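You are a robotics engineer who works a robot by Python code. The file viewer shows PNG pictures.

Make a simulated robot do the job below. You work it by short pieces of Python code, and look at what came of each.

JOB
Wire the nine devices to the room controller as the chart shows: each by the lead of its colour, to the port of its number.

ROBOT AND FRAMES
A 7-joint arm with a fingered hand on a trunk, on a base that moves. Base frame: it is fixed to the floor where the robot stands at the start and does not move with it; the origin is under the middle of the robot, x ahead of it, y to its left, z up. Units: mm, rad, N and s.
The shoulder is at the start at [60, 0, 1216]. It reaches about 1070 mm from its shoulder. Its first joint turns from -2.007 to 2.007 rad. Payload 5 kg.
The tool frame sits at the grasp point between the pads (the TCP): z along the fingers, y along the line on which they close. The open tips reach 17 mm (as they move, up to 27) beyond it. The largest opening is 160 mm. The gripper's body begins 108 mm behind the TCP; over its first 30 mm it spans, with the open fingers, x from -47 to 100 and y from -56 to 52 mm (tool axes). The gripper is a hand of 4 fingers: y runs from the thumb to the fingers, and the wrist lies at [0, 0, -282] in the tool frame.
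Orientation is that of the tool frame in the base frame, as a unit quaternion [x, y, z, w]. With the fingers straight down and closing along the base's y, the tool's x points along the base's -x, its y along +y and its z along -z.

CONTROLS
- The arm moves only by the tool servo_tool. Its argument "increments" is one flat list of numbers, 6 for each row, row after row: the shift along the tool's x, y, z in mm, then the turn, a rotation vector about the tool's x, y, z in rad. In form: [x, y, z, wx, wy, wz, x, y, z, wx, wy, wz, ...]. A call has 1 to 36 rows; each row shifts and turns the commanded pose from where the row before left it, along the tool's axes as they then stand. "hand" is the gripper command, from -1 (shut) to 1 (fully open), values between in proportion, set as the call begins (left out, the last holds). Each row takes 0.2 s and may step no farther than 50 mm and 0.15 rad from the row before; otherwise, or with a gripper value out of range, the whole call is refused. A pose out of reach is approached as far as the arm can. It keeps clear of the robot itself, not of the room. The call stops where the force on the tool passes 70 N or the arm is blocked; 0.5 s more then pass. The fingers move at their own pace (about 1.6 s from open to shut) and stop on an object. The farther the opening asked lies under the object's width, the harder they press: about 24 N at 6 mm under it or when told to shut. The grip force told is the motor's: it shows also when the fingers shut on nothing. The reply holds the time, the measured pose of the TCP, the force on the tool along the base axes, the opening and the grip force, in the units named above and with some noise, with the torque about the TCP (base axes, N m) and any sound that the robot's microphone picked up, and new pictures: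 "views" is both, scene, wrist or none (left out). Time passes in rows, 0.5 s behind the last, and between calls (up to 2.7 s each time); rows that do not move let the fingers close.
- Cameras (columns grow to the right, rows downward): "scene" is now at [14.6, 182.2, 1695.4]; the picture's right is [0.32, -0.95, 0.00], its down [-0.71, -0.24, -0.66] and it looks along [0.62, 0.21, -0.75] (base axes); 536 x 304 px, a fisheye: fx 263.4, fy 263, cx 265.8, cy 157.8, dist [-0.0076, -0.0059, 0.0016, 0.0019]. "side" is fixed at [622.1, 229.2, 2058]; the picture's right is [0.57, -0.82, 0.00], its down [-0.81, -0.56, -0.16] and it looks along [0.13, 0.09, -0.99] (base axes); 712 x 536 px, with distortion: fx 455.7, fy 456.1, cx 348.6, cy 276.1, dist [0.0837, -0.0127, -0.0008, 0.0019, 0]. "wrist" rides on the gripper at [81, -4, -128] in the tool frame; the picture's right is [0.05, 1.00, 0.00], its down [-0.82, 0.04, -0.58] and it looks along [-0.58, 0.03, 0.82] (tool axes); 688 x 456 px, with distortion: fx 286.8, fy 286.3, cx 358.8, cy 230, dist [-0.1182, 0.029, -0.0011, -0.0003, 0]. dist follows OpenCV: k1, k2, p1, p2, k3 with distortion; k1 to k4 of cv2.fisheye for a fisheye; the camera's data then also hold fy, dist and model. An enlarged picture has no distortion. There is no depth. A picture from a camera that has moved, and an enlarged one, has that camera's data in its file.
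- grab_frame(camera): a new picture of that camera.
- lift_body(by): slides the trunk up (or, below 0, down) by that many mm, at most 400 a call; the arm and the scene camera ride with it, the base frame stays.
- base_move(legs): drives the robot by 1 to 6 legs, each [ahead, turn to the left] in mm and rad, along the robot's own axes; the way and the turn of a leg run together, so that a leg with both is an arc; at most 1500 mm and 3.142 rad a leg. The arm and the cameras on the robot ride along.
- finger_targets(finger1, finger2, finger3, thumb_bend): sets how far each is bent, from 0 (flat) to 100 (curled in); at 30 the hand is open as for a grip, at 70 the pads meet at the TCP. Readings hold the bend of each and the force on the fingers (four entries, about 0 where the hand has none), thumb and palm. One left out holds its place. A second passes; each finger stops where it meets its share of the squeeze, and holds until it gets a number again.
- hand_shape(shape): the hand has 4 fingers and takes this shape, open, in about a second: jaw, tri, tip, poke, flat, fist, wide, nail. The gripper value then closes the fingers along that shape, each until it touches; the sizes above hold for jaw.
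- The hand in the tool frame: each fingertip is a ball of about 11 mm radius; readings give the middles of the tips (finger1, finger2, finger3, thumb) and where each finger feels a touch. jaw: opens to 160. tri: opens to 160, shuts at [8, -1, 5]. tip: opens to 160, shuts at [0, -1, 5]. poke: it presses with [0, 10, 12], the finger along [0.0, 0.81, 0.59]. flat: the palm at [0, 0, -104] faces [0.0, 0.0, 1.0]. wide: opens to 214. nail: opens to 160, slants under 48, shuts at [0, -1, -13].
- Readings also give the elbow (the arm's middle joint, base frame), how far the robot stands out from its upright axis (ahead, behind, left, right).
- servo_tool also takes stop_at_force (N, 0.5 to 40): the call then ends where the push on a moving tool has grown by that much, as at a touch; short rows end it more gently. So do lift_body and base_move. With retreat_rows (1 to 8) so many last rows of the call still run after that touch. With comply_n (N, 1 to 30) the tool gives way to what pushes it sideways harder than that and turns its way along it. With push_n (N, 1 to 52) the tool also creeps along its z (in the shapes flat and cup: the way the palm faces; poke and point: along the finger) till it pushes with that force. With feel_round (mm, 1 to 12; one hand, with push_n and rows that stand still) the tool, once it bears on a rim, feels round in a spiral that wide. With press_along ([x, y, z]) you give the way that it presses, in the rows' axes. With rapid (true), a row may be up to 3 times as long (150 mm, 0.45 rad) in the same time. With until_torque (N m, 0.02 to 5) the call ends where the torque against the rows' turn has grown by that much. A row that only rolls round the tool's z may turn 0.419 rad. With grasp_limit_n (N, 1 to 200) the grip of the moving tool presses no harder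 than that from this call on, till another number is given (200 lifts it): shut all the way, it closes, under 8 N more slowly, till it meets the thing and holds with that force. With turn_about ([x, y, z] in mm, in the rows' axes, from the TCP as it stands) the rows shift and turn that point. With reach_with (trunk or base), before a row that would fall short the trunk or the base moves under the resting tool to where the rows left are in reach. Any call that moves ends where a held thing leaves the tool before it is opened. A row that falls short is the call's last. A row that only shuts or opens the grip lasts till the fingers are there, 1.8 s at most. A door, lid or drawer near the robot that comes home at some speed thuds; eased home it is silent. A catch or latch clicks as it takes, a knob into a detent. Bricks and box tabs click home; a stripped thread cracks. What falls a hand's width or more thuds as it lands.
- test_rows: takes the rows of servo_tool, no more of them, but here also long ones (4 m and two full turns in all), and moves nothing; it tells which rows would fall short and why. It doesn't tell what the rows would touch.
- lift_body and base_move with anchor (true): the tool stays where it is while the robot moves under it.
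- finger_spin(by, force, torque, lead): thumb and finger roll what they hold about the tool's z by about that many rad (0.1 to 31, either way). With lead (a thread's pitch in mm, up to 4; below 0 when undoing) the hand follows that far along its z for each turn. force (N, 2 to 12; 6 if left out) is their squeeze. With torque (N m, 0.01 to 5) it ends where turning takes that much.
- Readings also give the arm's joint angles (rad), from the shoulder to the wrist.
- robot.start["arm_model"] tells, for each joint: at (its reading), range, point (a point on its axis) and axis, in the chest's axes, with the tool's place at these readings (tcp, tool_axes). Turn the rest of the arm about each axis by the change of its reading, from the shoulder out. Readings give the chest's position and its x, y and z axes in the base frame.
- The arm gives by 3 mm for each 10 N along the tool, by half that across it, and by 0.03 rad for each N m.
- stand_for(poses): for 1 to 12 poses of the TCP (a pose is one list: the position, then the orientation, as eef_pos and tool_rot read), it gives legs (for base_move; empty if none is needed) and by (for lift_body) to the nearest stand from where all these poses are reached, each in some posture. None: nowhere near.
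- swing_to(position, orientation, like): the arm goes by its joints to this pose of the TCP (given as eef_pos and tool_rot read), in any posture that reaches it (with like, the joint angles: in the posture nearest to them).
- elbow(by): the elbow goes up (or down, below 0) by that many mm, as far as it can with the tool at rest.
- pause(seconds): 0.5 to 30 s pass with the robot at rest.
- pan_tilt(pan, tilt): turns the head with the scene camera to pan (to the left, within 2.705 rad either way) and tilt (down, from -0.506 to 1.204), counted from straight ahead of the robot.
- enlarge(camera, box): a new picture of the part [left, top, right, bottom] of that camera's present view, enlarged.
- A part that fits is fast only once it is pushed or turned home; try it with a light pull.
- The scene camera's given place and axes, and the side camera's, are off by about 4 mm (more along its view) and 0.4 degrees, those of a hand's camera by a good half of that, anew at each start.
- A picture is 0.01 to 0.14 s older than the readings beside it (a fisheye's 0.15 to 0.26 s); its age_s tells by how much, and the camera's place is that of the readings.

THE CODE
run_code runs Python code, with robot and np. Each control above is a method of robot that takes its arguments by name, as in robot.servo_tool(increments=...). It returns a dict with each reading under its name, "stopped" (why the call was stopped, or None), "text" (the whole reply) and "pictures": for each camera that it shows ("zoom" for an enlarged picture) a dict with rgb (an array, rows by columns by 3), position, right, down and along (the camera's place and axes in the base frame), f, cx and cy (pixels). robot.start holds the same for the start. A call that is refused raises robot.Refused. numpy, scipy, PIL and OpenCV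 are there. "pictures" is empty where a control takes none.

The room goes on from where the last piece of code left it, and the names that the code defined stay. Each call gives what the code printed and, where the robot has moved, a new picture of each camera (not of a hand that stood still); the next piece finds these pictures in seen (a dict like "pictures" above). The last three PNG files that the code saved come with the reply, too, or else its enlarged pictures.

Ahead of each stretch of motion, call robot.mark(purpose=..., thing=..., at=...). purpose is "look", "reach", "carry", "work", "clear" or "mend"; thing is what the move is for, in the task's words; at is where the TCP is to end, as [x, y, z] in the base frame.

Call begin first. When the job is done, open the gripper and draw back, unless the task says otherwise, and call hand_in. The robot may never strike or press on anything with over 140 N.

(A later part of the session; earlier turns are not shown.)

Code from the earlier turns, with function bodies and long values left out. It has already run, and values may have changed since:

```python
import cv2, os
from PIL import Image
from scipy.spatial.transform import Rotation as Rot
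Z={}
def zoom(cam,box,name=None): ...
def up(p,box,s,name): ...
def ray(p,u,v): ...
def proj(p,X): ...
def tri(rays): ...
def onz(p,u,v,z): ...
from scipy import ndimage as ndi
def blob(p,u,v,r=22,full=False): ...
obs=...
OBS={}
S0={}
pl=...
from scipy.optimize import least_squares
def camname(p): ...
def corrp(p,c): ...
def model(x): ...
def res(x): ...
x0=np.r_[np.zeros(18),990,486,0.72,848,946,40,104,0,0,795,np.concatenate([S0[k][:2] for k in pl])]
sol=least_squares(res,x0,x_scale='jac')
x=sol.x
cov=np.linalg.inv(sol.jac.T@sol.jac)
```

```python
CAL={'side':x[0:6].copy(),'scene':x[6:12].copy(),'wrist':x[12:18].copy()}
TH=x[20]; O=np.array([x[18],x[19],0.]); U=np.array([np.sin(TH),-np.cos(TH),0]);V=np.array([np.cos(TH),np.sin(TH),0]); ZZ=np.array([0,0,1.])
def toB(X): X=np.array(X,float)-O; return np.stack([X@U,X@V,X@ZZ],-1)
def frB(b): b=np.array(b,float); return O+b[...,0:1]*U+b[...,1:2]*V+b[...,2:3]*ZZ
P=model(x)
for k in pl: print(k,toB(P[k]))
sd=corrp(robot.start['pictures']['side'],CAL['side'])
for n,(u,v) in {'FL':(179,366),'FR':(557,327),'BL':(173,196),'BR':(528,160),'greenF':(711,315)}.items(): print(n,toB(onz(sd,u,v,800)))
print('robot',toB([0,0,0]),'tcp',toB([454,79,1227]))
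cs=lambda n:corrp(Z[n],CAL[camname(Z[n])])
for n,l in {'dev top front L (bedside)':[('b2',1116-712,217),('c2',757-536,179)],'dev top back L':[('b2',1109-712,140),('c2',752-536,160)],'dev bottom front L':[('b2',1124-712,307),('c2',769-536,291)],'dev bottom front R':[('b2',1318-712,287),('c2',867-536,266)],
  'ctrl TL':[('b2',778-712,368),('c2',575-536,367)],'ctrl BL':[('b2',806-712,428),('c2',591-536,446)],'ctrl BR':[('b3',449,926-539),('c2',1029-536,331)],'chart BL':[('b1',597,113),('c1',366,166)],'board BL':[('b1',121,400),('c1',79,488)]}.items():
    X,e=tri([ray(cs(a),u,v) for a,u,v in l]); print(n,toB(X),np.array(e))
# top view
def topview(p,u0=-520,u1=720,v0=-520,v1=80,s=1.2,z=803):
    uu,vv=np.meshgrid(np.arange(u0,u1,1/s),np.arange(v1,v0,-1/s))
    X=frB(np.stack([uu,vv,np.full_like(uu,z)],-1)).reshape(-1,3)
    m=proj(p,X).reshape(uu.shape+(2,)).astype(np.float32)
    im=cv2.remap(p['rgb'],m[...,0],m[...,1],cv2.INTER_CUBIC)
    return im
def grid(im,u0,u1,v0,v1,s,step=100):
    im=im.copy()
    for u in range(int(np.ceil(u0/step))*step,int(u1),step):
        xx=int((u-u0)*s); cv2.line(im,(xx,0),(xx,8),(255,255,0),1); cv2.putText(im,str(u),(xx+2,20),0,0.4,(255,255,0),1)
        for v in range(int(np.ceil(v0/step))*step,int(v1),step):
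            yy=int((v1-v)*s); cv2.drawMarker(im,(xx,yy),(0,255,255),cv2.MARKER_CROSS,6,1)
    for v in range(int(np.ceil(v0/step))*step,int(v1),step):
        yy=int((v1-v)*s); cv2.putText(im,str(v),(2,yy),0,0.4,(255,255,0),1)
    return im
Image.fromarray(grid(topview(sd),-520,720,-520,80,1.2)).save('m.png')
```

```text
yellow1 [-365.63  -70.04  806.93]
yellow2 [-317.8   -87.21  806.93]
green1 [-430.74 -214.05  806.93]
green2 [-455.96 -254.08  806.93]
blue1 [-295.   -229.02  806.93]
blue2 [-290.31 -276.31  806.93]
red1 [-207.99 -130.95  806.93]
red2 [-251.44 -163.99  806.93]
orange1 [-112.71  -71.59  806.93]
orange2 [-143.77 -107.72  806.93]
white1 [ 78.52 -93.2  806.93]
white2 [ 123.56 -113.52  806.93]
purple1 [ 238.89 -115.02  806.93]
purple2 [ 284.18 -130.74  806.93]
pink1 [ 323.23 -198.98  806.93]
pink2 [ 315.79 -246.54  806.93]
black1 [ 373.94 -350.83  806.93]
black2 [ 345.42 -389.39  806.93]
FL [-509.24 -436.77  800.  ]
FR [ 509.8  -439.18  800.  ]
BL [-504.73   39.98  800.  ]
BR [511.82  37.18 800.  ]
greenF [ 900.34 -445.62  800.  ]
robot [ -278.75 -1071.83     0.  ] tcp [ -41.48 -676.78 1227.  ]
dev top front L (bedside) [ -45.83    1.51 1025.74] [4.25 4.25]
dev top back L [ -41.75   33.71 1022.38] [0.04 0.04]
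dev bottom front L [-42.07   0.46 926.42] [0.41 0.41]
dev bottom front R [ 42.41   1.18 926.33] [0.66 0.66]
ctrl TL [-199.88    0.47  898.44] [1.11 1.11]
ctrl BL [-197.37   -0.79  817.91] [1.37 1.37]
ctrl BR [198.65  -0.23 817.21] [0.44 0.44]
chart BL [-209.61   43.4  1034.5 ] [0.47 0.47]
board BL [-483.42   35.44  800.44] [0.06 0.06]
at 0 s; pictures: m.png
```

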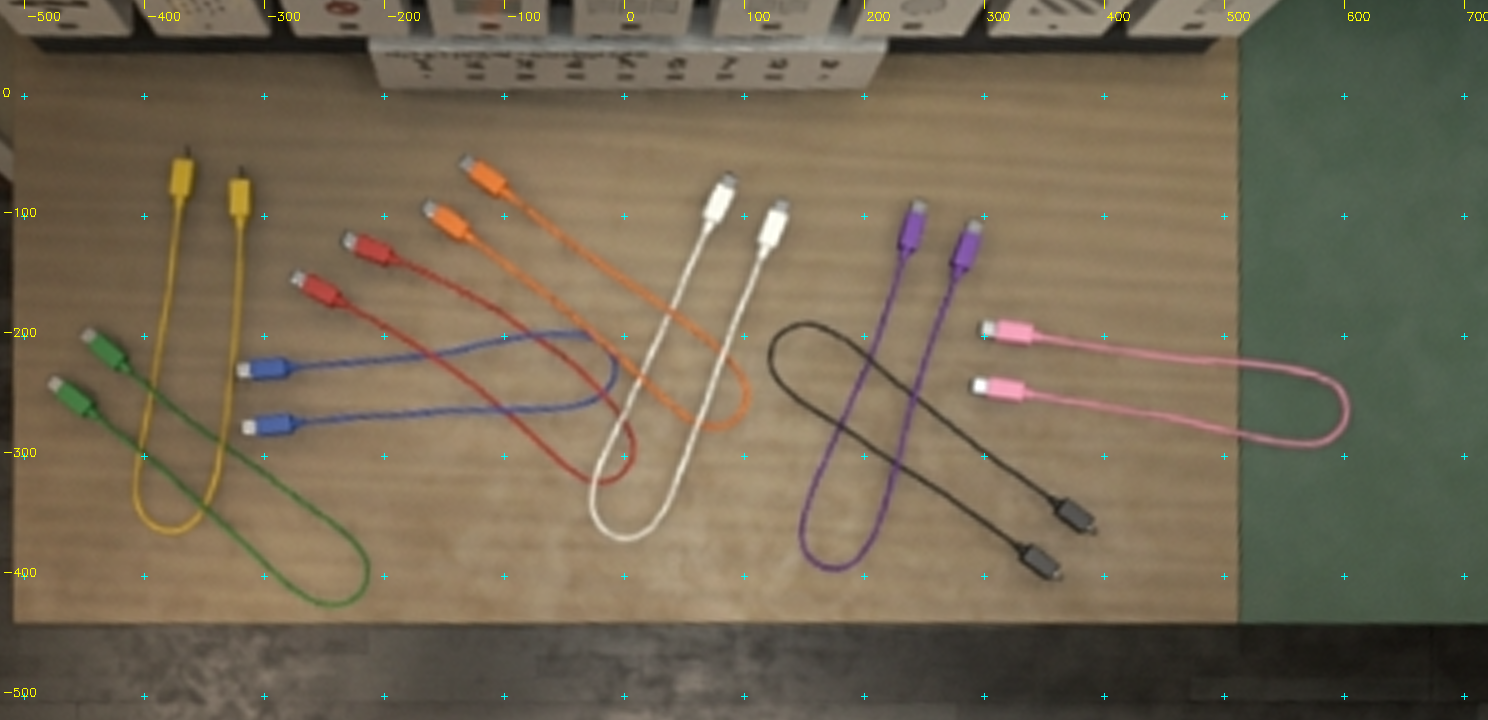

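```python
AM=robot.start['arm_model']
Q0=np.array(AM['at']);JR=np.array(AM['range']);JP=np.array(AM['point']);JA=np.array(AM['axis']);JA=JA/np.linalg.norm(JA,axis=1)[:,None]
T0p=np.array(AM['tcp']);T0R=np.array(AM['tool_axes']).T
def rod(a,t):
    K=np.array([[0,-a[2],a[1]],[a[2],0,-a[0]],[-a[1],a[0],0]]); return np.eye(3)+np.sin(t)*K+(1-np.cos(t))*K@K
def fk(q,jac=False):
    R=np.eye(3);t=np.zeros(3);ax=[];pt=[]
    for i in range(7):
        ax.append(R@JA[i]);pt.append(R@JP[i]+t)
        Ri=rod(JA[i],q[i]-Q0[i]); t=R@(JP[i]-Ri@JP[i])+t; R=R@Ri
    p=R@T0p+t; Rt=R@T0R
    if jac:
        J=np.array([np.r_[np.cross(a,p-b)/300,a] for a,b in zip(ax,pt)]).T
        return p,Rt,J,pt
    return p,Rt
def ik(p,R,q,it=60):
    q=np.array(q,float);mid=JR.mean(1);half=(JR[:,1]-JR[:,0])/2
    for i in range(it):
        pp,RR,J,pt=fk(q,True)
        e=np.r_[(p-pp)/300,Rot.from_matrix(R@RR.T).as_rotvec()]
        if np.linalg.norm(e)<2e-4: break
        dq=J.T@np.linalg.solve(J@J.T+1e-3*np.eye(6),e)
        q=np.clip(q+dq*min(1,0.3/np.abs(dq).max()),JR[:,0],JR[:,1])
    return q,np.linalg.norm(e)
RB=np.stack([U,V,ZZ],1)
def Rtool(psi,tilt):
    # psi: plug heading, left of +V ; plug points along tool -x / +z ; bench axes
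    h=np.array([-np.sin(psi),np.cos(psi),0]);z=np.sin(tilt)*h-np.cos(tilt)*ZZ; xx=-(np.cos(tilt)*h+np.sin(tilt)*ZZ)
    return np.stack([xx,np.cross(z,xx),z],1)
PSI={'yellow1':-8,'yellow2':-3,'green1':44,'green2':47,'blue1':93,'blue2':95,'red1':70,'red2':58,'orange1':52,'orange2':48,'white1':-22,'white2':-19,'purple1':-14,'purple2':-18,'pink1':85,'pink2':85,'black1':-127,'black2':-127}
tilt=np.radians(38)
poses={k:(toB(P[k]),Rtool(np.radians(PSI[k]),tilt)) for k in pl}
for k in ['D1','D3','D5','D7','D9','P1','P5','P9']: poses[k]=(toB(P[k])+[0,-15,0],Rtool(0,tilt))
def evalstand(bu,bv,hd,cz,show=False):
    Rc=np.array([[-np.sin(hd),np.cos(hd),0],[-np.cos(hd),-np.sin(hd),0],[0,0,1]]).T
    c=np.array([bu,bv,cz]); out=[]
    loc=lambda p,R:(Rc.T@(p-c),Rc.T@R)
    qh,e=ik(*loc(np.array([0,-200,900.]),Rtool(0,0)),Q0)
    qh,e=ik(*loc(np.array([0,-150,900.]),Rtool(0,tilt)),qh)
    for k,(p,R) in poses.items():
        q=qh;psi=np.radians(PSI.get(k,0))
        for s in np.linspace(0,1,9)[1:]:
            q,e=ik(*loc(np.array([0,-150,900.])*(1-s)+p*s,Rtool(psi*s,tilt)),q,20)
        mg=np.minimum(q-JR[:,0],JR[:,1]-q)
        out.append((k,e,abs(q[5]),mg.min()))
        if show: print(k,q,round(e,4))
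    return out
for bu,bv,cz in [(0,-820,1216),(0,-820,1000),(0,-820,900),(0,-880,1000),(100,-820,950),(0,-820,800)]:
    o=evalstand(bu,bv,0,cz)
    print(bu,bv,cz,'fail',[a[0] for a in o if a[1]>2e-3],'minj6',min(o,key=lambda a:a[2])[::2],'margin',min(o,key=lambda a:a[3])[::3])
o=evalstand(0,-820,0,950,True)
```

```text
0 -820 1216 fail [] minj6 ('D5', np.float64(0.02729419496351206)) margin ('pink1', np.float64(0.6545115189582642))
0 -820 1000 fail ['pink1', 'pink2'] minj6 ('white2', np.float64(0.010144299825699485)) margin ('pink1', np.float64(0.0))
0 -820 900 fail ['pink1', 'pink2'] minj6 ('white2', np.float64(0.2601186450090122)) margin ('blue1', np.float64(0.0))
0 -880 1000 fail ['pink1', 'pink2'] minj6 ('white2', np.float64(0.10079960803632143)) margin ('pink1', np.float64(0.0))
100 -820 950 fail ['pink1', 'pink2', 'D1'] minj6 ('purple2', np.float64(0.10461985222545099)) margin ('pink1', np.float64(0.0))
0 -820 800 fail ['blue1', 'red1', 'orange1', 'pink1', 'pink2', 'D1', 'D9'] minj6 ('white2', np.float64(0.5384596935015499)) margin ('blue1', np.float64(0.0))
yellow1 [-0.79  0.77 -0.22  1.37 -0.74  0.7  -0.55] 0.0001
yellow2 [-0.76  0.65 -0.25  1.59 -0.71  0.5  -0.57] 0.0001
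green1 [-0.39  0.5   0.3   1.86 -0.33  0.17 -1.5 ] 0.0001
green2 [-0.47  0.47  0.28  1.91 -0.35  0.15 -1.45] 0.0001
blue1 [ 0.56  0.88  1.11  1.76 -0.4   0.84 -3.  ] 0.0009
blue2 [ 0.64  0.83  1.17  1.9  -0.37  0.78 -3.  ] 0.0004
red1 [ 0.51  0.74  0.82  1.69 -0.04  0.69 -3.  ] 0.0001
red2 [ 0.44  0.61  0.81  1.89  0.05  0.38 -2.64] 0.0
orange1 [ 0.58  0.74  0.75  1.65 -0.03  0.58 -2.79] 0.0
orange2 [ 0.57  0.64  0.77  1.82  0.03  0.42 -2.64] 0.0
white1 [-0.3   0.48 -0.39  1.92 -0.42  0.19 -0.89] 0.0
white2 [-0.08  0.42 -0.26  1.98 -0.28  0.12 -1.15] 0.0
purple1 [ 0.56  0.47  0.21  1.89  0.02  0.15 -1.83] 0.0
purple2 [ 0.62  0.48  0.19  1.88  0.05  0.16 -1.85] 0.0
pink1 [ 1.18  1.44  1.55  0.87 -1.57  2.19 -3.  ] 1.0425
pink2 [ 1.35  1.47  1.62  1.13 -1.57  2.13 -3.  ] 0.9182
black1 [-0.01  0.65 -0.59  1.71 -0.7   1.18  0.04] 0.0001
black2 [-0.06  0.54 -0.58  1.88 -0.76  1.14  0.15] 0.0001
D1 [-0.64  0.83 -0.02  0.88 -0.74  1.08 -1.05] 0.0
D3 [-0.35  0.52 -0.    1.41 -0.56  0.71 -1.16] 0.0
D5 [ 0.09  0.43  0.12  1.56 -0.25  0.58 -1.64] 0.0
D7 [ 0.52  0.53  0.25  1.41 -0.02  0.69 -2.19] 0.0
D9 [ 0.74  0.84  0.25  0.88 -0.04  1.05 -2.58] 0.0
P1 [-0.34  0.58 -0.09  1.58 -0.46  0.41 -1.1 ] 0.0
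P5 [ 0.06  0.53  0.09  1.67 -0.22  0.33 -1.54] 0.0
P9 [ 0.48  0.6   0.29  1.58 -0.04  0.4  -2.02] 0.0
at 0 s; pictures: none, as the robot has not moved
```

```python
for bu,bv,cz in [(0,-820,1216),(0,-820,1340)]:
    print(bu,bv,cz); o=evalstand(bu,bv,0,cz,True)
```

```text
0 -820 1216
yellow1 [-1.13  1.42 -0.84  1.27  0.66  0.36 -1.13] 0.0
yellow2 [-0.99  1.24 -0.59  1.5   0.63  0.06 -1.27] 0.0002
green1 [-0.59  1.02  0.05  1.77 -0.09 -0.36 -1.45] 0.0001
green2 [-0.66  1.01  0.05  1.82 -0.04 -0.4  -1.47] 0.0001
blue1 [-0.04  1.08  0.23  1.66 -2.01 -0.66 -0.61] 0.0
blue2 [-0.04  1.03  0.23  1.8  -1.9  -0.62 -0.78] 0.0
red1 [ 0.14  1.11  0.28  1.6  -1.97 -0.5  -0.52] 0.0
red2 [ 0.12  1.07  0.39  1.8  -1.18 -0.25 -1.24] 0.0001
orange1 [ 0.72  1.48  1.01  1.55 -1.33  0.43 -2.  ] 0.0
orange2 [ 0.38  1.13  0.51  1.72 -1.45 -0.13 -1.1 ] 0.0001
white1 [-0.22  1.04 -0.3   1.83  0.31 -0.34 -1.18] 0.0
white2 [-0.05  1.   -0.22  1.89  0.15 -0.43 -1.18] 0.0
purple1 [ 0.33  1.02 -0.08  1.79 -0.28 -0.41 -1.17] 0.0
purple2 [ 0.39  1.02 -0.09  1.78 -0.29 -0.4  -1.14] 0.0
pink1 [ 0.77  1.47  0.1   0.69 -2.2  -1.71 -0.29] 0.0001
pink2 [ 0.79  1.33  0.03  1.   -2.2  -1.55 -0.48] 0.0
black1 [-0.37  1.66 -1.21  1.62  0.72  1.06 -0.58] 0.0
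black2 [-0.47  1.63 -1.18  1.79  0.79  0.99 -0.61] 0.0
D1 [-0.99  1.22 -0.74  1.08  0.31  0.55 -1.2 ] 0.0
D3 [-0.62  0.91 -0.39  1.56  0.16  0.12 -1.31] 0.0
D5 [-0.01  0.8  -0.01  1.7  -0.23 -0.03 -1.33] 0.0
D7 [ 0.69  0.93  0.49  1.56 -0.76  0.15 -1.42] 0.0001
D9 [ 1.08  1.33  1.    1.08 -1.04  0.65 -2.03] 0.0
P1 [-0.47  1.06 -0.27  1.55  0.18 -0.09 -1.3 ] 0.0
P5 [-0.05  1.   -0.06  1.64 -0.15 -0.19 -1.29] 0.0
P9 [ 0.42  1.05  0.2   1.55 -0.59 -0.11 -1.28] 0.0001
0 -820 1340
yellow1 [-1.12  1.77 -0.99  1.02  0.92  0.41 -1.12] 0.0
yellow2 [-0.96  1.52 -0.58  1.28  0.85  0.   -1.34] 0.0
green1 [-0.61  1.32  0.03  1.57 -0.06 -0.47 -1.43] 0.0001
green2 [-0.67  1.31  0.04  1.62 -0.   -0.51 -1.45] 0.0001
blue1 [-0.21  1.35  0.02  1.46 -1.65 -0.78 -0.82] 0.0
blue2 [-0.24  1.31 -0.01  1.6  -1.51 -0.78 -0.99] 0.0001
red1 [-0.02  1.37  0.08  1.39 -1.6  -0.63 -0.74] 0.0
red2 [-0.11  1.31  0.11  1.59 -0.98 -0.52 -1.18] 0.0
orange1 [ 0.14  1.39  0.15  1.34 -1.56 -0.49 -0.72] 0.0
orange2 [ 0.07  1.34  0.12  1.52 -1.1  -0.48 -1.07] 0.0
white1 [-0.19  1.33 -0.25  1.62  0.39 -0.45 -1.16] 0.0
white2 [-0.04  1.31 -0.2   1.69  0.22 -0.55 -1.14] 0.0
purple1 [ 0.27  1.32 -0.14  1.59 -0.2  -0.53 -1.09] 0.0
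purple2 [ 0.33  1.32 -0.15  1.58 -0.22 -0.53 -1.07] 0.0
pink1 [ 0.74  1.95 -0.1   0.03 -1.92 -1.92 -0.14] 0.056
pink2 [ 0.69  1.67 -0.24  0.65 -1.87 -1.64 -0.52] 0.0001
black1 [-0.33  1.9  -1.17  1.41  0.85  1.04 -0.45] 0.0
black2 [-0.43  1.86 -1.09  1.58  0.92  0.95 -0.48] 0.0
D1 [-0.99  1.48 -0.82  0.96  0.54  0.47 -1.19] 0.0
D3 [-0.58  1.15 -0.34  1.46  0.3  -0.05 -1.31] 0.0
D5 [-0.06  1.06 -0.08  1.61 -0.16 -0.22 -1.25] 0.0
D7 [ 0.54  1.14  0.28  1.46 -0.86 -0.07 -1.16] 0.0
D9 [ 1.06  1.58  1.06  0.96 -1.21  0.58 -2.03] 0.0
P1 [-0.45  1.33 -0.25  1.37  0.27 -0.19 -1.29] 0.0
P5 [-0.07  1.29 -0.1   1.46 -0.09 -0.31 -1.23] 0.0
P9 [ 0.32  1.31  0.07  1.37 -0.58 -0.26 -1.15] 0.0
at 0 s; pictures: none, as the robot has not moved
```

```python
def show(r):
    print('\n'.join(l for l in r['text'].split('\n') if not l.startswith(('chest axes','stands out','head pan'))))
robot.mark(purpose='reach',thing='the leads on the bench',at=list(map(float,frB([20,-370,1227]))))
r=robot.base_move(legs=[[392,-0.314],[0,1.027]]); show(r)
r=robot.hand_shape(shape='tip'); show(r)
print(toB([*r['robot x, y, heading'][:2],0]),toB(r['eef_pos']))
```

```text
time: 5.1
eef_pos: [685.7, 292.7, 1225.8]
tool_rot: [-0.344, 0.939, 0.0, 0.0]
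contact_force: [0.4, 0.3, 0.4]
moment: [-0.01, -0.01, -0.01]
gripper_width: 160.0
grip_force: 0.1
shape: jaw
bend: [30.0, 30.0, 30.0, 30.0]
finger forces: [0.0, 0.0, 0.1, 0.0, 0.0, 0.0]
fingertips: [[30.2, 90.2, 5.7], [0.0, 89.8, 5.4], [-30.4, 90.1, 6.0], [0.2, -91.4, 4.0]]
joint angles: [0.019, -0.054, 0.209, 1.969, -0.407, 1.452, -1.803]
elbow: [442.1, -5.5, 1604.9]
trunk travel left (down, up): [-825.0, 165.0]
robot x, y, heading: [389.2, -60.0, 0.707]
chest position: [388.2, -60.9, 1216.5]
time: 6.0
eef_pos: [685.8, 292.5, 1225.9]
tool_rot: [-0.343, 0.939, 0.0, -0.001]
contact_force: [-0.7, 0.2, -0.4]
moment: [0.01, -0.04, 0.0]
gripper_width: 160.0
grip_force: 0.0
shape: tip
bend: [7.0, 30.0, 5.0, 25.0]
finger forces: [0.1, 0.0, 0.0, 0.0, 0.1, 0.0]
fingertips: [[29.6, 117.2, -8.5], [0.0, 89.8, 5.4], [-30.1, 120.4, -10.1], [-0.3, -93.5, 4.1]]
joint angles: [0.019, -0.054, 0.209, 1.969, -0.407, 1.452, -1.803]
elbow: [442.1, -5.5, 1604.9]
trunk travel left (down, up): [-825.0, 165.0]
robot x, y, heading: [389.2, -60.0, 0.705]
chest position: [388.0, -60.8, 1216.5]
[  21.25 -816.73    0.  ] [ -51.3  -361.79 1225.9 ]
at 6 s; pictures: scene, wrist, side
```

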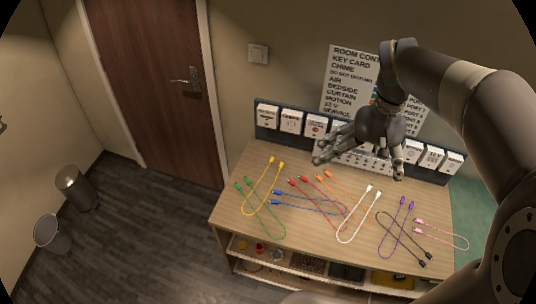

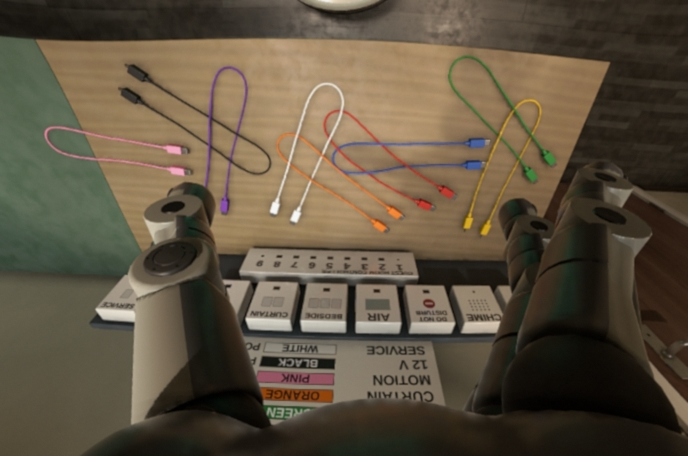

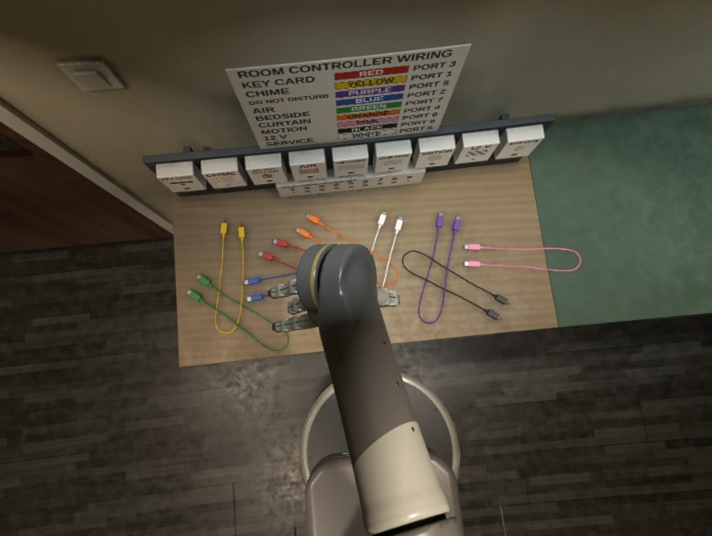

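```python
def cmat(p): return np.stack([p['right'],p['down'],p['along']],1).astype(float)
def ortho(M):
    a,_,b=np.linalg.svd(M); return a@b
BASEAX={}
def snap(cam,box,name=None):
    p=dict(robot.enlarge(camera=cam,box=[float(b) for b in box])['pictures']['zoom']); p['cam']=cam
    p['ref']=ortho(cmat(full(cam))) if cam=='scene' else ortho(cmat(p))
    if name: Z[name]=p
    return p
def full(cam):
    p=dict(robot.grab_frame(camera=cam)['pictures'][cam]); p['cam']=cam; p['ref']=ortho(cmat(p)); return p
for n,p in Z.items():
    p['cam']=camname(p); p['ref']=ortho(cmat(robot.start['pictures'][p['cam']]))
def cor(p,c=None):
    if c is None: c=CC[p['cam']]
    q=dict(p); R0=p['ref']; R=Rot.from_rotvec(R0@c[3:6]).as_matrix(); M=R@ortho(cmat(p))
    q['position']=np.array(p['position'])+R0@c[:3]
    q['right'],q['down'],q['along']=M.T
    return q
CC={}
for k in CAL:
    R0=ortho(cmat(robot.start['pictures'][k])); CC[k]=np.r_[R0.T@CAL[k][:3],R0.T@CAL[k][3:]]
wf=full('wrist'); sf=full('scene')
print(wf['position'],cmat(wf).T)
snap('wrist',[235,235,345,308],'x1'); snap('wrist',[325,235,435,308],'x2'); snap('wrist',[400,255,510,328],'x3')
snap('scene',[250,95,335,150],'y1'); snap('scene',[385,130,470,185],'y2'); snap('scene',[305,130,390,185],'y3')
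def marks(p,pts,col=(0,255,0)):
    im=p['rgb'].copy();q=cor(p)
    for X in pts:
        u,v=proj(q,X)
        if 0<=u<im.shape[1] and 0<=v<im.shape[0]: cv2.circle(im,(int(round(u*16)),int(round(v*16))),24,col,-1,cv2.LINE_AA,4)
    return im
SK=[f'{a}{i}' for a in 'DP' for i in range(1,10)]
Image.fromarray(np.hstack([marks(Z[k],[P[s] for s in SK]) for k in ['x1','x2','x3']])).save('m.png')
Image.fromarray(np.hstack([marks(Z[k],[P[s] for s in SK]) for k in ['y1','y3','y2']])).save('m2.png')
print(Z['x1']['right'],Z['y1']['right'],sf['right'])
```

```text
[ 625.9  237.4 1354.7] [[-0.68  0.73 -0.  ]
 [ 0.6   0.56  0.58]
 [ 0.42  0.39 -0.82]]
[-0.68  0.73 -0.  ] [ 0.86 -0.52  0.  ] [ 0.86 -0.52  0.  ]
at 6 s; pictures: m2.png
```

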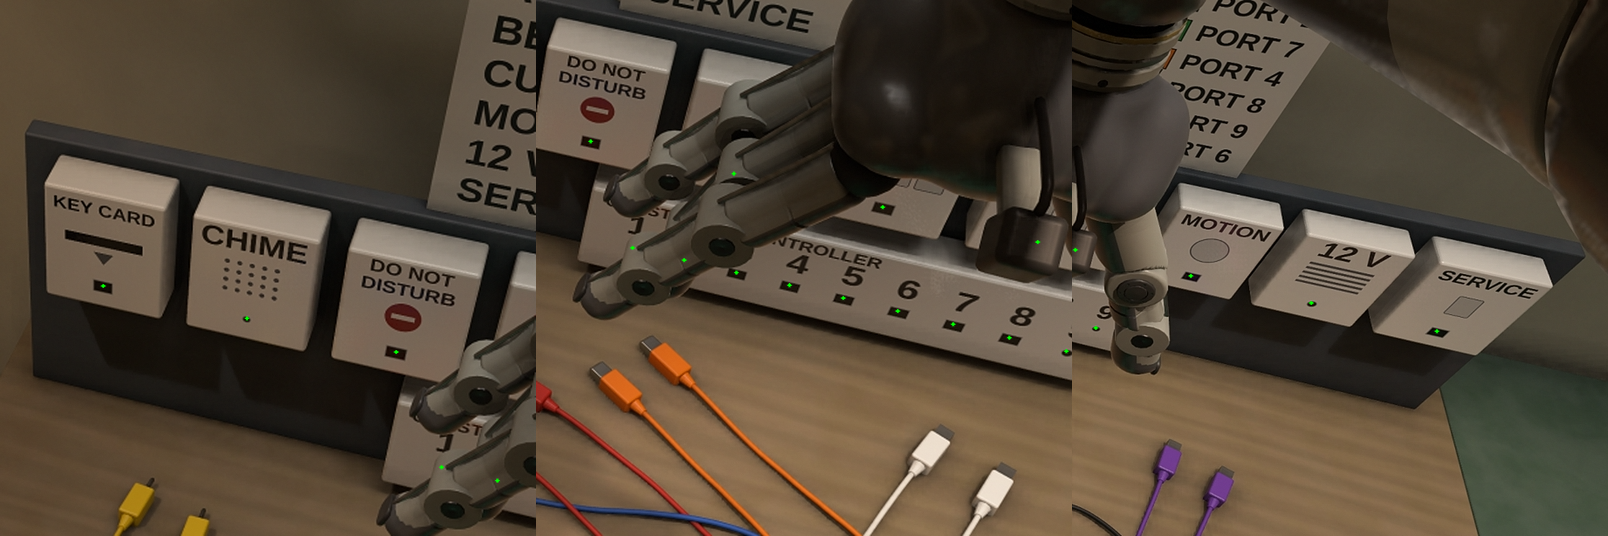

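View /workdir/runs/start0/m.png

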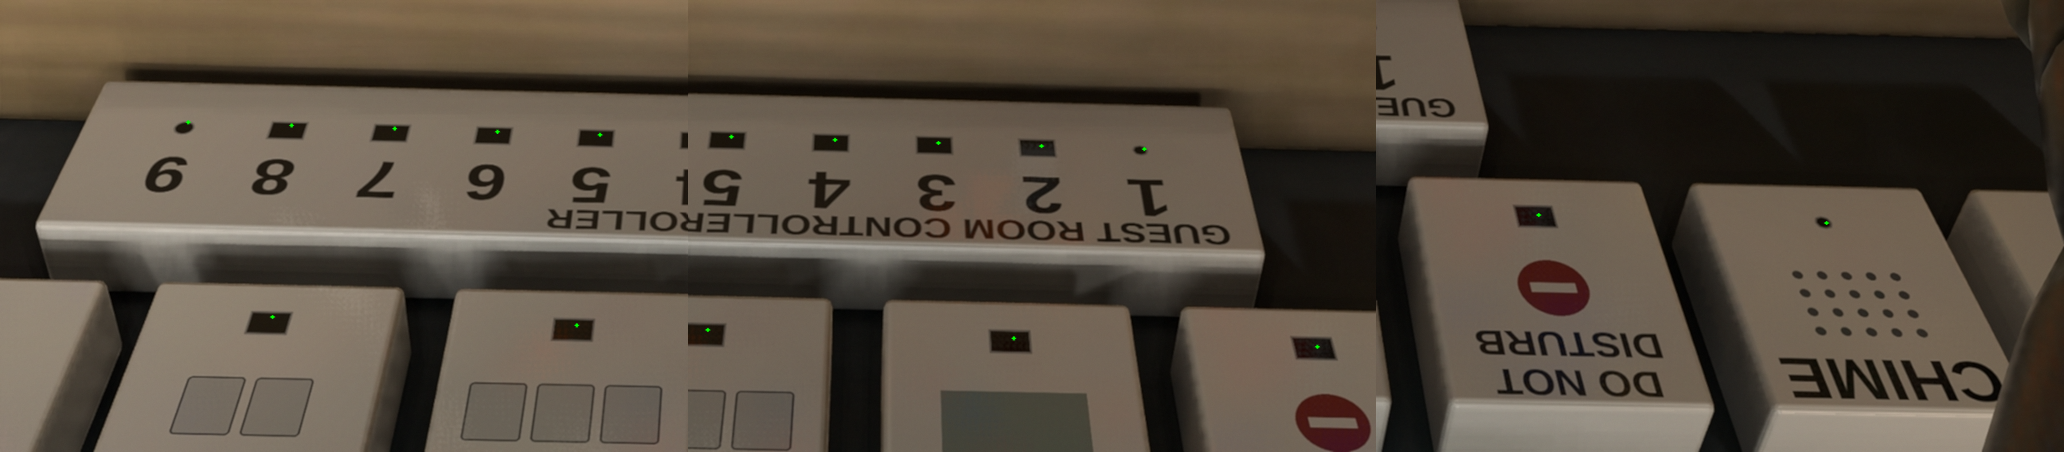

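```python
SOB=[]
for k in SK:
    for p,u,v in OBS[k]: SOB.append((p,k,u,v,0.5))
def addobs(p,keys,r=28,sig=0.5,maxd=12):
    q=cor(p);out=[]
    for k in keys:
        u,v=proj(q,P[k]); H,W=p['rgb'].shape[:2]
        if not(r<u<W-r and r<v<H-r): continue
        a,b=blob(p,u,v,r)
        if np.hypot(a-u,b-v)<maxd: SOB.append((p,k,a,b,sig)); out.append((k,round(a-u,1),round(b-v,1)))
    return out
print(addobs(Z['x1'],['P9','P8','P7','P6','P5','D6','D5']))
print(addobs(Z['x2'],['P1','P2','P3','P4','D4','D3']))
print(addobs(Z['x3'],['D2','D3']))
print(addobs(Z['y1'],['D1','D2','D3'],18))
print(addobs(Z['y3'],['P4','P5','P6','P7','P8','D5'],14))
print(addobs(Z['y2'],['D7','D8','D9'],16))
def smodel(g):
    ox,oy,th,zp,dz,sp,sdv,dv,du=g
    U=np.array([np.sin(th),-np.cos(th),0]);V=np.array([np.cos(th),np.sin(th),0]);O=np.array([ox,oy,0]);Pm={}
    for i in range(9):
        Pm[f'P{i+1}']=O+U*sp*(i-4)+[0,0,zp]; Pm[f'D{i+1}']=O+U*(sdv*(i-4)+du)+V*dv+[0,0,zp+dz]
    return Pm
G=np.array([O[0],O[1],TH,843.7,100,40,104,0,0])
def BA(verbose=True):
    global G,O,U,V,TH,RB
    pics=[];idx={}
    for o in SOB:
        if id(o[0]) not in idx: idx[id(o[0])]=len(pics);pics.append([o[0],[]])
        pics[idx[id(o[0])]][1].append(o[1:])
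    n=len(pics)
    def rs(x):
        C={'side':x[0:6],'scene':x[6:12],'wrist':x[12:18]};Pm=smodel(x[18:27]);r=[]
        for j,(p,l) in enumerate(pics):
            c=C[p['cam']].copy(); e=x[27+6*j:33+6*j]
            q=cor(p,c+e)
            uv=np.atleast_2d(proj(q,[Pm[a[0]] for a in l]))
            r+=list(((uv-np.array([a[1:3] for a in l]))/np.array([[a[3]] for a in l])).ravel())
            s=(0.02,3e-5) if p['cam']=='side' else ((0.25,6e-4) if p['cam']=='wrist' else (0.5,8e-4))
            r+=list(e[:3]/s[0])+list(e[3:]/s[1])
        for nme,s in(('side',1),('scene',1),('wrist',.55)): r+=list(C[nme][:3]/(np.array([3,3,5])*s))+list(C[nme][3:]/(0.005*s))
        r+=[(x[23]-40)/0.01,(x[24]-104)/0.05]
        return np.array(r)
    x0=np.r_[CC['side'],CC['scene'],CC['wrist'],G,np.zeros(6*n)]
    s=least_squares(rs,x0,x_scale='jac'); x=s.x
    CC['side'],CC['scene'],CC['wrist']=x[0:6],x[6:12],x[12:18]; G=x[18:27]
    TH=G[2]; O=np.array([G[0],G[1],0.]); U=np.array([np.sin(TH),-np.cos(TH),0]);V=np.array([np.cos(TH),np.sin(TH),0]);RB=np.stack([U,V,ZZ],1)
    P.update(smodel(G))
    if verbose:
        sdv=np.sqrt(np.diag(np.linalg.inv(s.jac.T@s.jac)))
        print('cost',s.cost,len(s.fun)-len(x))
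        for i,k in enumerate(['side','scene','wrist']): print(k,x[6*i:6*i+3],x[6*i+3:6*i+6]*1000,'+-',sdv[6*i:6*i+3],sdv[6*i+3:6*i+6]*1000)
        print(G,TH,'+-',sdv[18:27])
BA()
def onv(q,u,v,vv=0):
    o,d=ray(q,u,v); return toB(o+d*(vv-(o-O)@V)/(d@V))
for n,ks in (('x1',['P9','P8','P7','P6','P5','D6','D5']),('x2',['P1','P2','P3','P4','D4','D3']),('x3',['D2'])):
    q=cor(Z[n])
    for k in ks:
        u,v=proj(q,P[k]); cu,cv_,wt,x0_,y0_=blob(Z[n],u,v,28,True)
        yy,xx=np.nonzero(wt>0); b=np.array([onv(q,a+x0_,c+y0_) for a,c in zip(xx,yy)]); w=wt[yy,xx]
        m=(b*w[:,None]).sum(0)/w.sum(); var=((b-m)**2*w[:,None]).sum(0)/w.sum()
        print(k,m,np.sqrt(var*(16 if k in('P1','P9','D2') else 12)))
```

```text
[('P9', np.float64(-4.1), np.float64(5.7)), ('P8', np.float64(-4.0), np.float64(5.2)), ('P7', np.float64(-4.1), np.float64(4.7)), ('P6', np.float64(-4.0), np.float64(4.0)), ('P5', np.float64(-4.0), np.float64(3.6)), ('D6', np.float64(-3.8), np.float64(6.1)), ('D5', np.float64(-3.6), np.float64(4.5))]
[('P1', np.float64(-4.1), np.float64(1.3)), ('P2', np.float64(-4.0), np.float64(1.9)), ('P3', np.float64(-4.2), np.float64(2.4)), ('P4', np.float64(-4.1), np.float64(3.2)), ('D4', np.float64(-3.7), np.float64(3.3)), ('D3', np.float64(-3.4), np.float64(1.7))]
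[('D2', np.float64(-3.1), np.float64(-0.3)), ('D3', np.float64(-3.3), np.float64(1.5))]
[('D1', np.float64(-0.4), np.float64(1.0)), ('D2', np.float64(-0.4), np.float64(1.1)), ('D3', np.float64(-0.4), np.float64(1.1))]
[('P4', np.float64(0.3), np.float64(1.6)), ('P5', np.float64(0.4), np.float64(1.6)), ('P6', np.float64(0.5), np.float64(1.8)), ('P7', np.float64(0.6), np.float64(1.8)), ('P8', np.float64(0.6), np.float64(1.9)), ('D5', np.float64(0.5), np.float64(1.5))]
[('D7', np.float64(0.4), np.float64(1.1)), ('D8', np.float64(0.5), np.float64(1.2)), ('D9', np.float64(0.8), np.float64(1.3))]
cost 8.787130024736124 139
side [-1.47 -0.65  1.67] [ 4.38 -4.86 -0.11] +- [1.57 2.19 2.03] [1.88 1.13 2.08]
scene [ 0.42 -0.54 -2.12] [-2.28  2.72 -6.89] +- [1.87 1.94 1.8 ] [1.6  1.75 1.66]
wrist [ 0.07 -0.26 -0.06] [-3.98  1.36  2.86] +- [0.94 1.23 1.76] [1.2  1.33 1.63]
[993.62 490.63   0.72 845.9   99.86  40.   104.01   0.    -0.02] 0.7154785439151796 +- [0.85 1.5  0.   2.02 0.3  0.01 0.04 0.29 0.09]
P9 [159.84   0.   846.34] [6.86 0.   6.79]
P8 [119.86   0.   846.29] [13.27  0.    9.31]
P7 [ 79.94   0.   846.23] [13.22  0.    9.36]
P6 [ 39.95   0.   846.12] [13.24  0.    9.33]
P5 [ -0.01   0.   846.11] [13.25  0.    9.32]
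D6 [103.8    0.   946.07] [13.39  0.    9.54]
D5 [ -0.13   0.   945.88] [13.44  0.    9.55]
P1 [-159.86    0.    845.68] [4.94 0.   4.9 ]
P2 [-119.91    0.    845.8 ] [13.4   0.    9.53]
P3 [-79.89   0.   845.88] [13.33  0.    9.36]
P4 [-39.97   0.   846.07] [13.24  0.    9.36]
D4 [-103.99    0.    945.85] [13.34  0.    9.44]
D3 [-208.      0.    945.67] [13.46  0.    9.58]
D2 [-311.99    0.    945.29] [5.09 0.   5.02]
at 6 s; pictures: none, as the robot has not moved
```

```python
DIM=dict(L=30.,W=16.,H=12.,r=1.5,Ln=14.,Lb=10.)
_s=np.array([[a,b,c] for a in(-1,-.4,0,.4,1) for b in(-1,-.4,0,.4,1) for c in(-1,-.4,0,.4,1) if max(abs(a),abs(b),abs(c))==1],float);_s/=np.linalg.norm(_s,axis=1)[:,None]
_c=np.array([[a,b,c] for a in(-1,1) for b in(-1,1) for c in(-1,1)],float)
_t=np.linspace(0,2*np.pi,16,endpoint=False)
def ring(x,r): return np.stack([np.full(16,x),r*np.cos(_t),r*np.sin(_t)],1)
def bodypts(D):
    h=np.array([D['L'],D['W'],D['H']])/2-D['r']
    return np.concatenate([c*h+D['r']*_s[(_s*c>=0).all(1)] for c in _c])
def bootpts(D): return np.r_[ring(-D['L']/2,4.2),ring(-D['L']/2-D['Lb'],2.8)]
def nosepts(D,col):
    a=D['L']/2
    if col=='yellow': return np.r_[ring(a,1.75),ring(a+D['Ln']-1.5,1.75),ring(a+D['Ln'],.8)]
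    if col=='black': return np.r_[ring(a,2.75),ring(a+D['Ln']-2,2.75),ring(a+D['Ln'],1.5)]
    rect=lambda x,w,h:[[x,i*w,j*h] for i in(-1,1) for j in(-1,1)]
    return np.array(rect(a,6,4)+rect(a+D['Ln']-D.get('tp',3),6,4)+rect(a+D['Ln'],D.get('tw',4.5),D.get('th',2.5)))
def Rplug(psi,pitch=0,roll=0):
    # base-frame axes of a plug (x nose, y left, z up), heading psi left of +V, pitch nose up
    return Rot.from_euler('ZYX',[TH+psi,-pitch,roll]).as_matrix()
def hull(uv):
    i=cv2.convexHull(uv.astype(np.float32),returnPoints=False)[:,0]; return i
def drawplug(im,q,X,R,col,D=None,s=1,off=(0,0),c=(0,255,0)):
    D=D or DIM
    for pts in(bodypts(D),bootpts(D),nosepts(D,col)):
        uv=(proj(q,X+pts@R.T)-off+0.5)*s-0.5; h=uv[hull(uv)]
        cv2.polylines(im,[np.round(h*16).astype(np.int32)],True,c,1,cv2.LINE_AA,4)
    return im
def samp(img,uv):
    return np.stack([ndi.map_coordinates(img[...,c],[uv[...,1],uv[...,0]],order=1,mode='nearest') for c in range(3)],-1)
def edgesamples(q,X,R,col,D,step=3,nose=False):
    # silhouette samples: (index a, index b, t) on the body's hull
    B=bodypts(D) if not nose else nosepts(D,col); uv=proj(q,X+B@R.T); hi=hull(uv); cen=uv[hi].mean(0)
    ex=[]
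    if not nose:
        bt=proj(q,X+np.r_[bootpts(D),ring(-D['L']/2-25,2.8)]@R.T); ex.append(bt[hull(bt)])
        if (R.T@(q['position']-X))[0]>D['L']/2:
            nt=proj(q,X+nosepts(D,col)@R.T); ex.append(nt[hull(nt)])
    else:
        bt=proj(q,X+bodypts(D)@R.T); ex.append(bt[hull(bt)])
    out=[]
    ppm=q['f']/np.dot(X-q['position'],q['along'])
    for a,b in zip(hi,np.roll(hi,-1)):
        d=uv[b]-uv[a];l=np.linalg.norm(d)
        if l<1.5*ppm: continue
        n=np.array([d[1],-d[0]])/l
        if n@(uv[a]-cen)<0:n=-n
        m=max(2,min(int(l/step),int(l/ppm/0.7)))
        for t in (np.arange(m)+.5)/m:
            p_=uv[a]+t*d
            if any(cv2.pointPolygonTest(e.astype(np.float32),(float(p_[0]),float(p_[1])),True)>-0.7*ppm for e in ex): continue
            if not(3<p_[0]<q['rgb'].shape[1]-4 and 3<p_[1]<q['rgb'].shape[0]-4): continue
            out.append((a,b,t,p_[0],p_[1],n[0],n[1]))
    return np.array(out).reshape(-1,7),ppm
def colscore(c,col):
    c=c+4; s=c.sum(-1); r,g,b=c[...,0]/s,c[...,1]/s,c[...,2]/s
    f={'red':(r-g-0.22)/0.1,'green':(g-r-0.03)/0.08,'blue':(b-r-0.0)/0.08,'purple':(b-g-0.03)/0.06,'pink':np.minimum((b-g+0.035)/0.025,(r-g-0.08)/0.04),
       'orange':np.minimum((r-g-0.20)/0.06,(0.19-b)/0.04),'yellow':np.minimum((0.16-b)/0.04,(0.2-(r-g))/0.05)}
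    if col in f: return np.tanh(f[col])
    if col=='white': return np.tanh((b-0.265)/0.015)*np.clip(s/200,0,1)
    if col=='black': return np.tanh((b-0.275)/0.02)*np.clip((260-s)/80,0,1)
def findedges(q,E,ppm,col,rng):
    img=q.get('_sm')
    if img is None: img=q['_sm']=cv2.GaussianBlur(q['rgb'].astype(np.float32),(0,0),0.8)
    k=int(max(3,rng*ppm)); w=max(2,int(0.7*ppm)); t=np.arange(-k-w,k+w+1)
    pr=samp(img,E[:,None,3:5]+t[None,:,None]*E[:,None,5:7])
    g=np.zeros(pr.shape[:2]); g[:,1:-1]=np.linalg.norm(np.sqrt(pr[:,2:])-np.sqrt(pr[:,:-2]),axis=-1)
    if col is not None:
        sc=colscore(pr,col); d=np.zeros_like(g)
        for i in range(w,len(t)-w): d[:,i]=sc[:,i-w:i].mean(1)-sc[:,i+1:i+w+1].mean(1)
        s=np.sqrt(g)*np.clip(d,0.02,2)
    else: s=g.copy()
    s[:,:w]=0;s[:,-w:]=0
    i=s.argmax(1);ar=np.arange(len(E))
    # sub-pixel on the plain gradient
    g2=np.zeros_like(g); g2[:,1:-1]=np.linalg.norm(pr[:,2:]-pr[:,:-2],axis=-1)
    win=np.clip(i[:,None]+np.arange(-2,3),0,len(t)-1); gw=g2[ar[:,None],win]**2+1e-9
    off=(gw*t[win]).sum(1)/gw.sum(1)
    return E[:,3:5]+off[:,None]*E[:,5:7],s[ar,i]
def fitplug(views,col,posef,x0,prior=None,rngs=(4,2.5,1.5,1,0.7),dimf=None,usenose=False,mask=None):
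    x=np.array(x0,float)
    for rng in rngs:
        X,R=posef(x); D=dimf(x) if dimf else DIM; dat=[]
        for q in views:
            for nose in([False,True] if usenose and rng<=1.5 else [False]):
                E,ppm=edgesamples(q,X,R,col,D,nose=nose)
                if len(E)==0: continue
                if mask is not None:
                    E=E[mask(q,E[:,3:5])]
                    if len(E)==0: continue
                e,s=findedges(q,E,ppm,None if nose else col,rng)
                wt=np.clip(s/(np.percentile(s,70)+1e-6),0,1); dat.append((q,E,ppm,e,wt,nose))
        def rs(x):
            X,R=posef(x); D=dimf(x) if dimf else DIM; r=[]
            for q,E,ppm,e,wt,nose in dat:
                uv=proj(q,X+(nosepts(D,col) if nose else bodypts(D))@R.T); a=uv[E[:,0].astype(int)];b=uv[E[:,1].astype(int)]
                r.append((((a+(b-a)*E[:,2:3])-e)*E[:,5:7]).sum(1)/ppm*wt/(0.12*rng+0.03))
            if prior is not None: r.append(prior(x))
            return np.concatenate(r)
        s=least_squares(rs,x,loss='cauchy',x_scale='jac',max_nfev=15); x=s.x
    return x,float(np.mean(np.abs(s.fun)<1.5)),len(s.fun)
def snapat(cam,X,half=None,ref=None):
    f=ref or full(cam); u,v=proj(cor(f),X); H,W=f['rgb'].shape[:2]
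    hw=half or W/12; hh=hw*H/W if cam!='scene' else hw
    u=np.clip(u,hw,W-hw);v=np.clip(v,hh,H-hh)
    return snap(cam,[u-hw,v-hh,u+hw,v+hh])
def cropview(q,X,R,col,size=330,mm=80,D=None,extra=None):
    u,v=proj(q,X);ppm=q['f']/np.dot(X-q['position'],q['along']);s=size/(mm*ppm)
    off=np.array([u,v])-size/2/s
    M=np.array([[s,0,-(off[0]-0.5)*s-0.5],[0,s,-(off[1]-0.5)*s-0.5]])
    im=cv2.warpAffine(q['rgb'],M,(size,size),flags=cv2.INTER_CUBIC)
    im=np.clip(255*(im/255.)**0.75,0,255).astype(np.uint8)
    if R is not None: drawplug(im,q,X,R,col,D,s,off,(0,255,0) if col!='green' else (255,0,255))
    if extra: extra(im,lambda Xs:(np.atleast_2d(proj(q,Xs))-off+0.5)*s-0.5)
    return im
ims=[]
for k in ['pink1','purple1','red2','green2','orange1']:
    col=k[:-1]; X0=P[k]+[0,0,2]
    vs=[cor(snapat(c,X0)) for c in('side','wrist','scene')]
    posef=lambda x:(x[:3],Rplug(x[3]))
    xx,ok,n=fitplug(vs,col,posef,np.r_[X0,np.radians(PSI[k])],rngs=(5,4,3,2))
    dimf=lambda x:dict(DIM,L=x[4],W=x[5],H=x[6])
    xx,ok,n=fitplug(vs,col,posef,np.r_[xx,30,16,12],dimf=dimf,rngs=(2.5,2,1.5,1))
    print(k,toB(xx[:3]),np.degrees(xx[3]),xx[4:],ok,n)
    ims.append(np.vstack([cropview(q,*posef(xx),col,D=dimf(xx)) for q in vs]))
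Image.fromarray(np.hstack(ims)).save('m.png')
```

```text
pink1 [ 321.77 -199.12  810.31] 81.50113639046134 [28.93 15.4  13.94] 0.7672413793103449 116
purple1 [ 240.31 -114.11  805.21] -16.396131697875475 [28.6  14.26 17.36] 0.6136363636363636 132
red2 [-251.47 -163.08  805.9 ] 61.120490497177975 [29.63 15.42 14.7 ] 0.777027027027027 148
green2 [-455.34 -253.65  806.24] 51.368106731113194 [29.82 15.6  13.66] 0.726027397260274 146
orange1 [-112.44  -70.93  807.2 ] 52.75072359220768 [29.48 15.17 14.2 ] 0.7183098591549296 142
at 6 s; pictures: m.png
```

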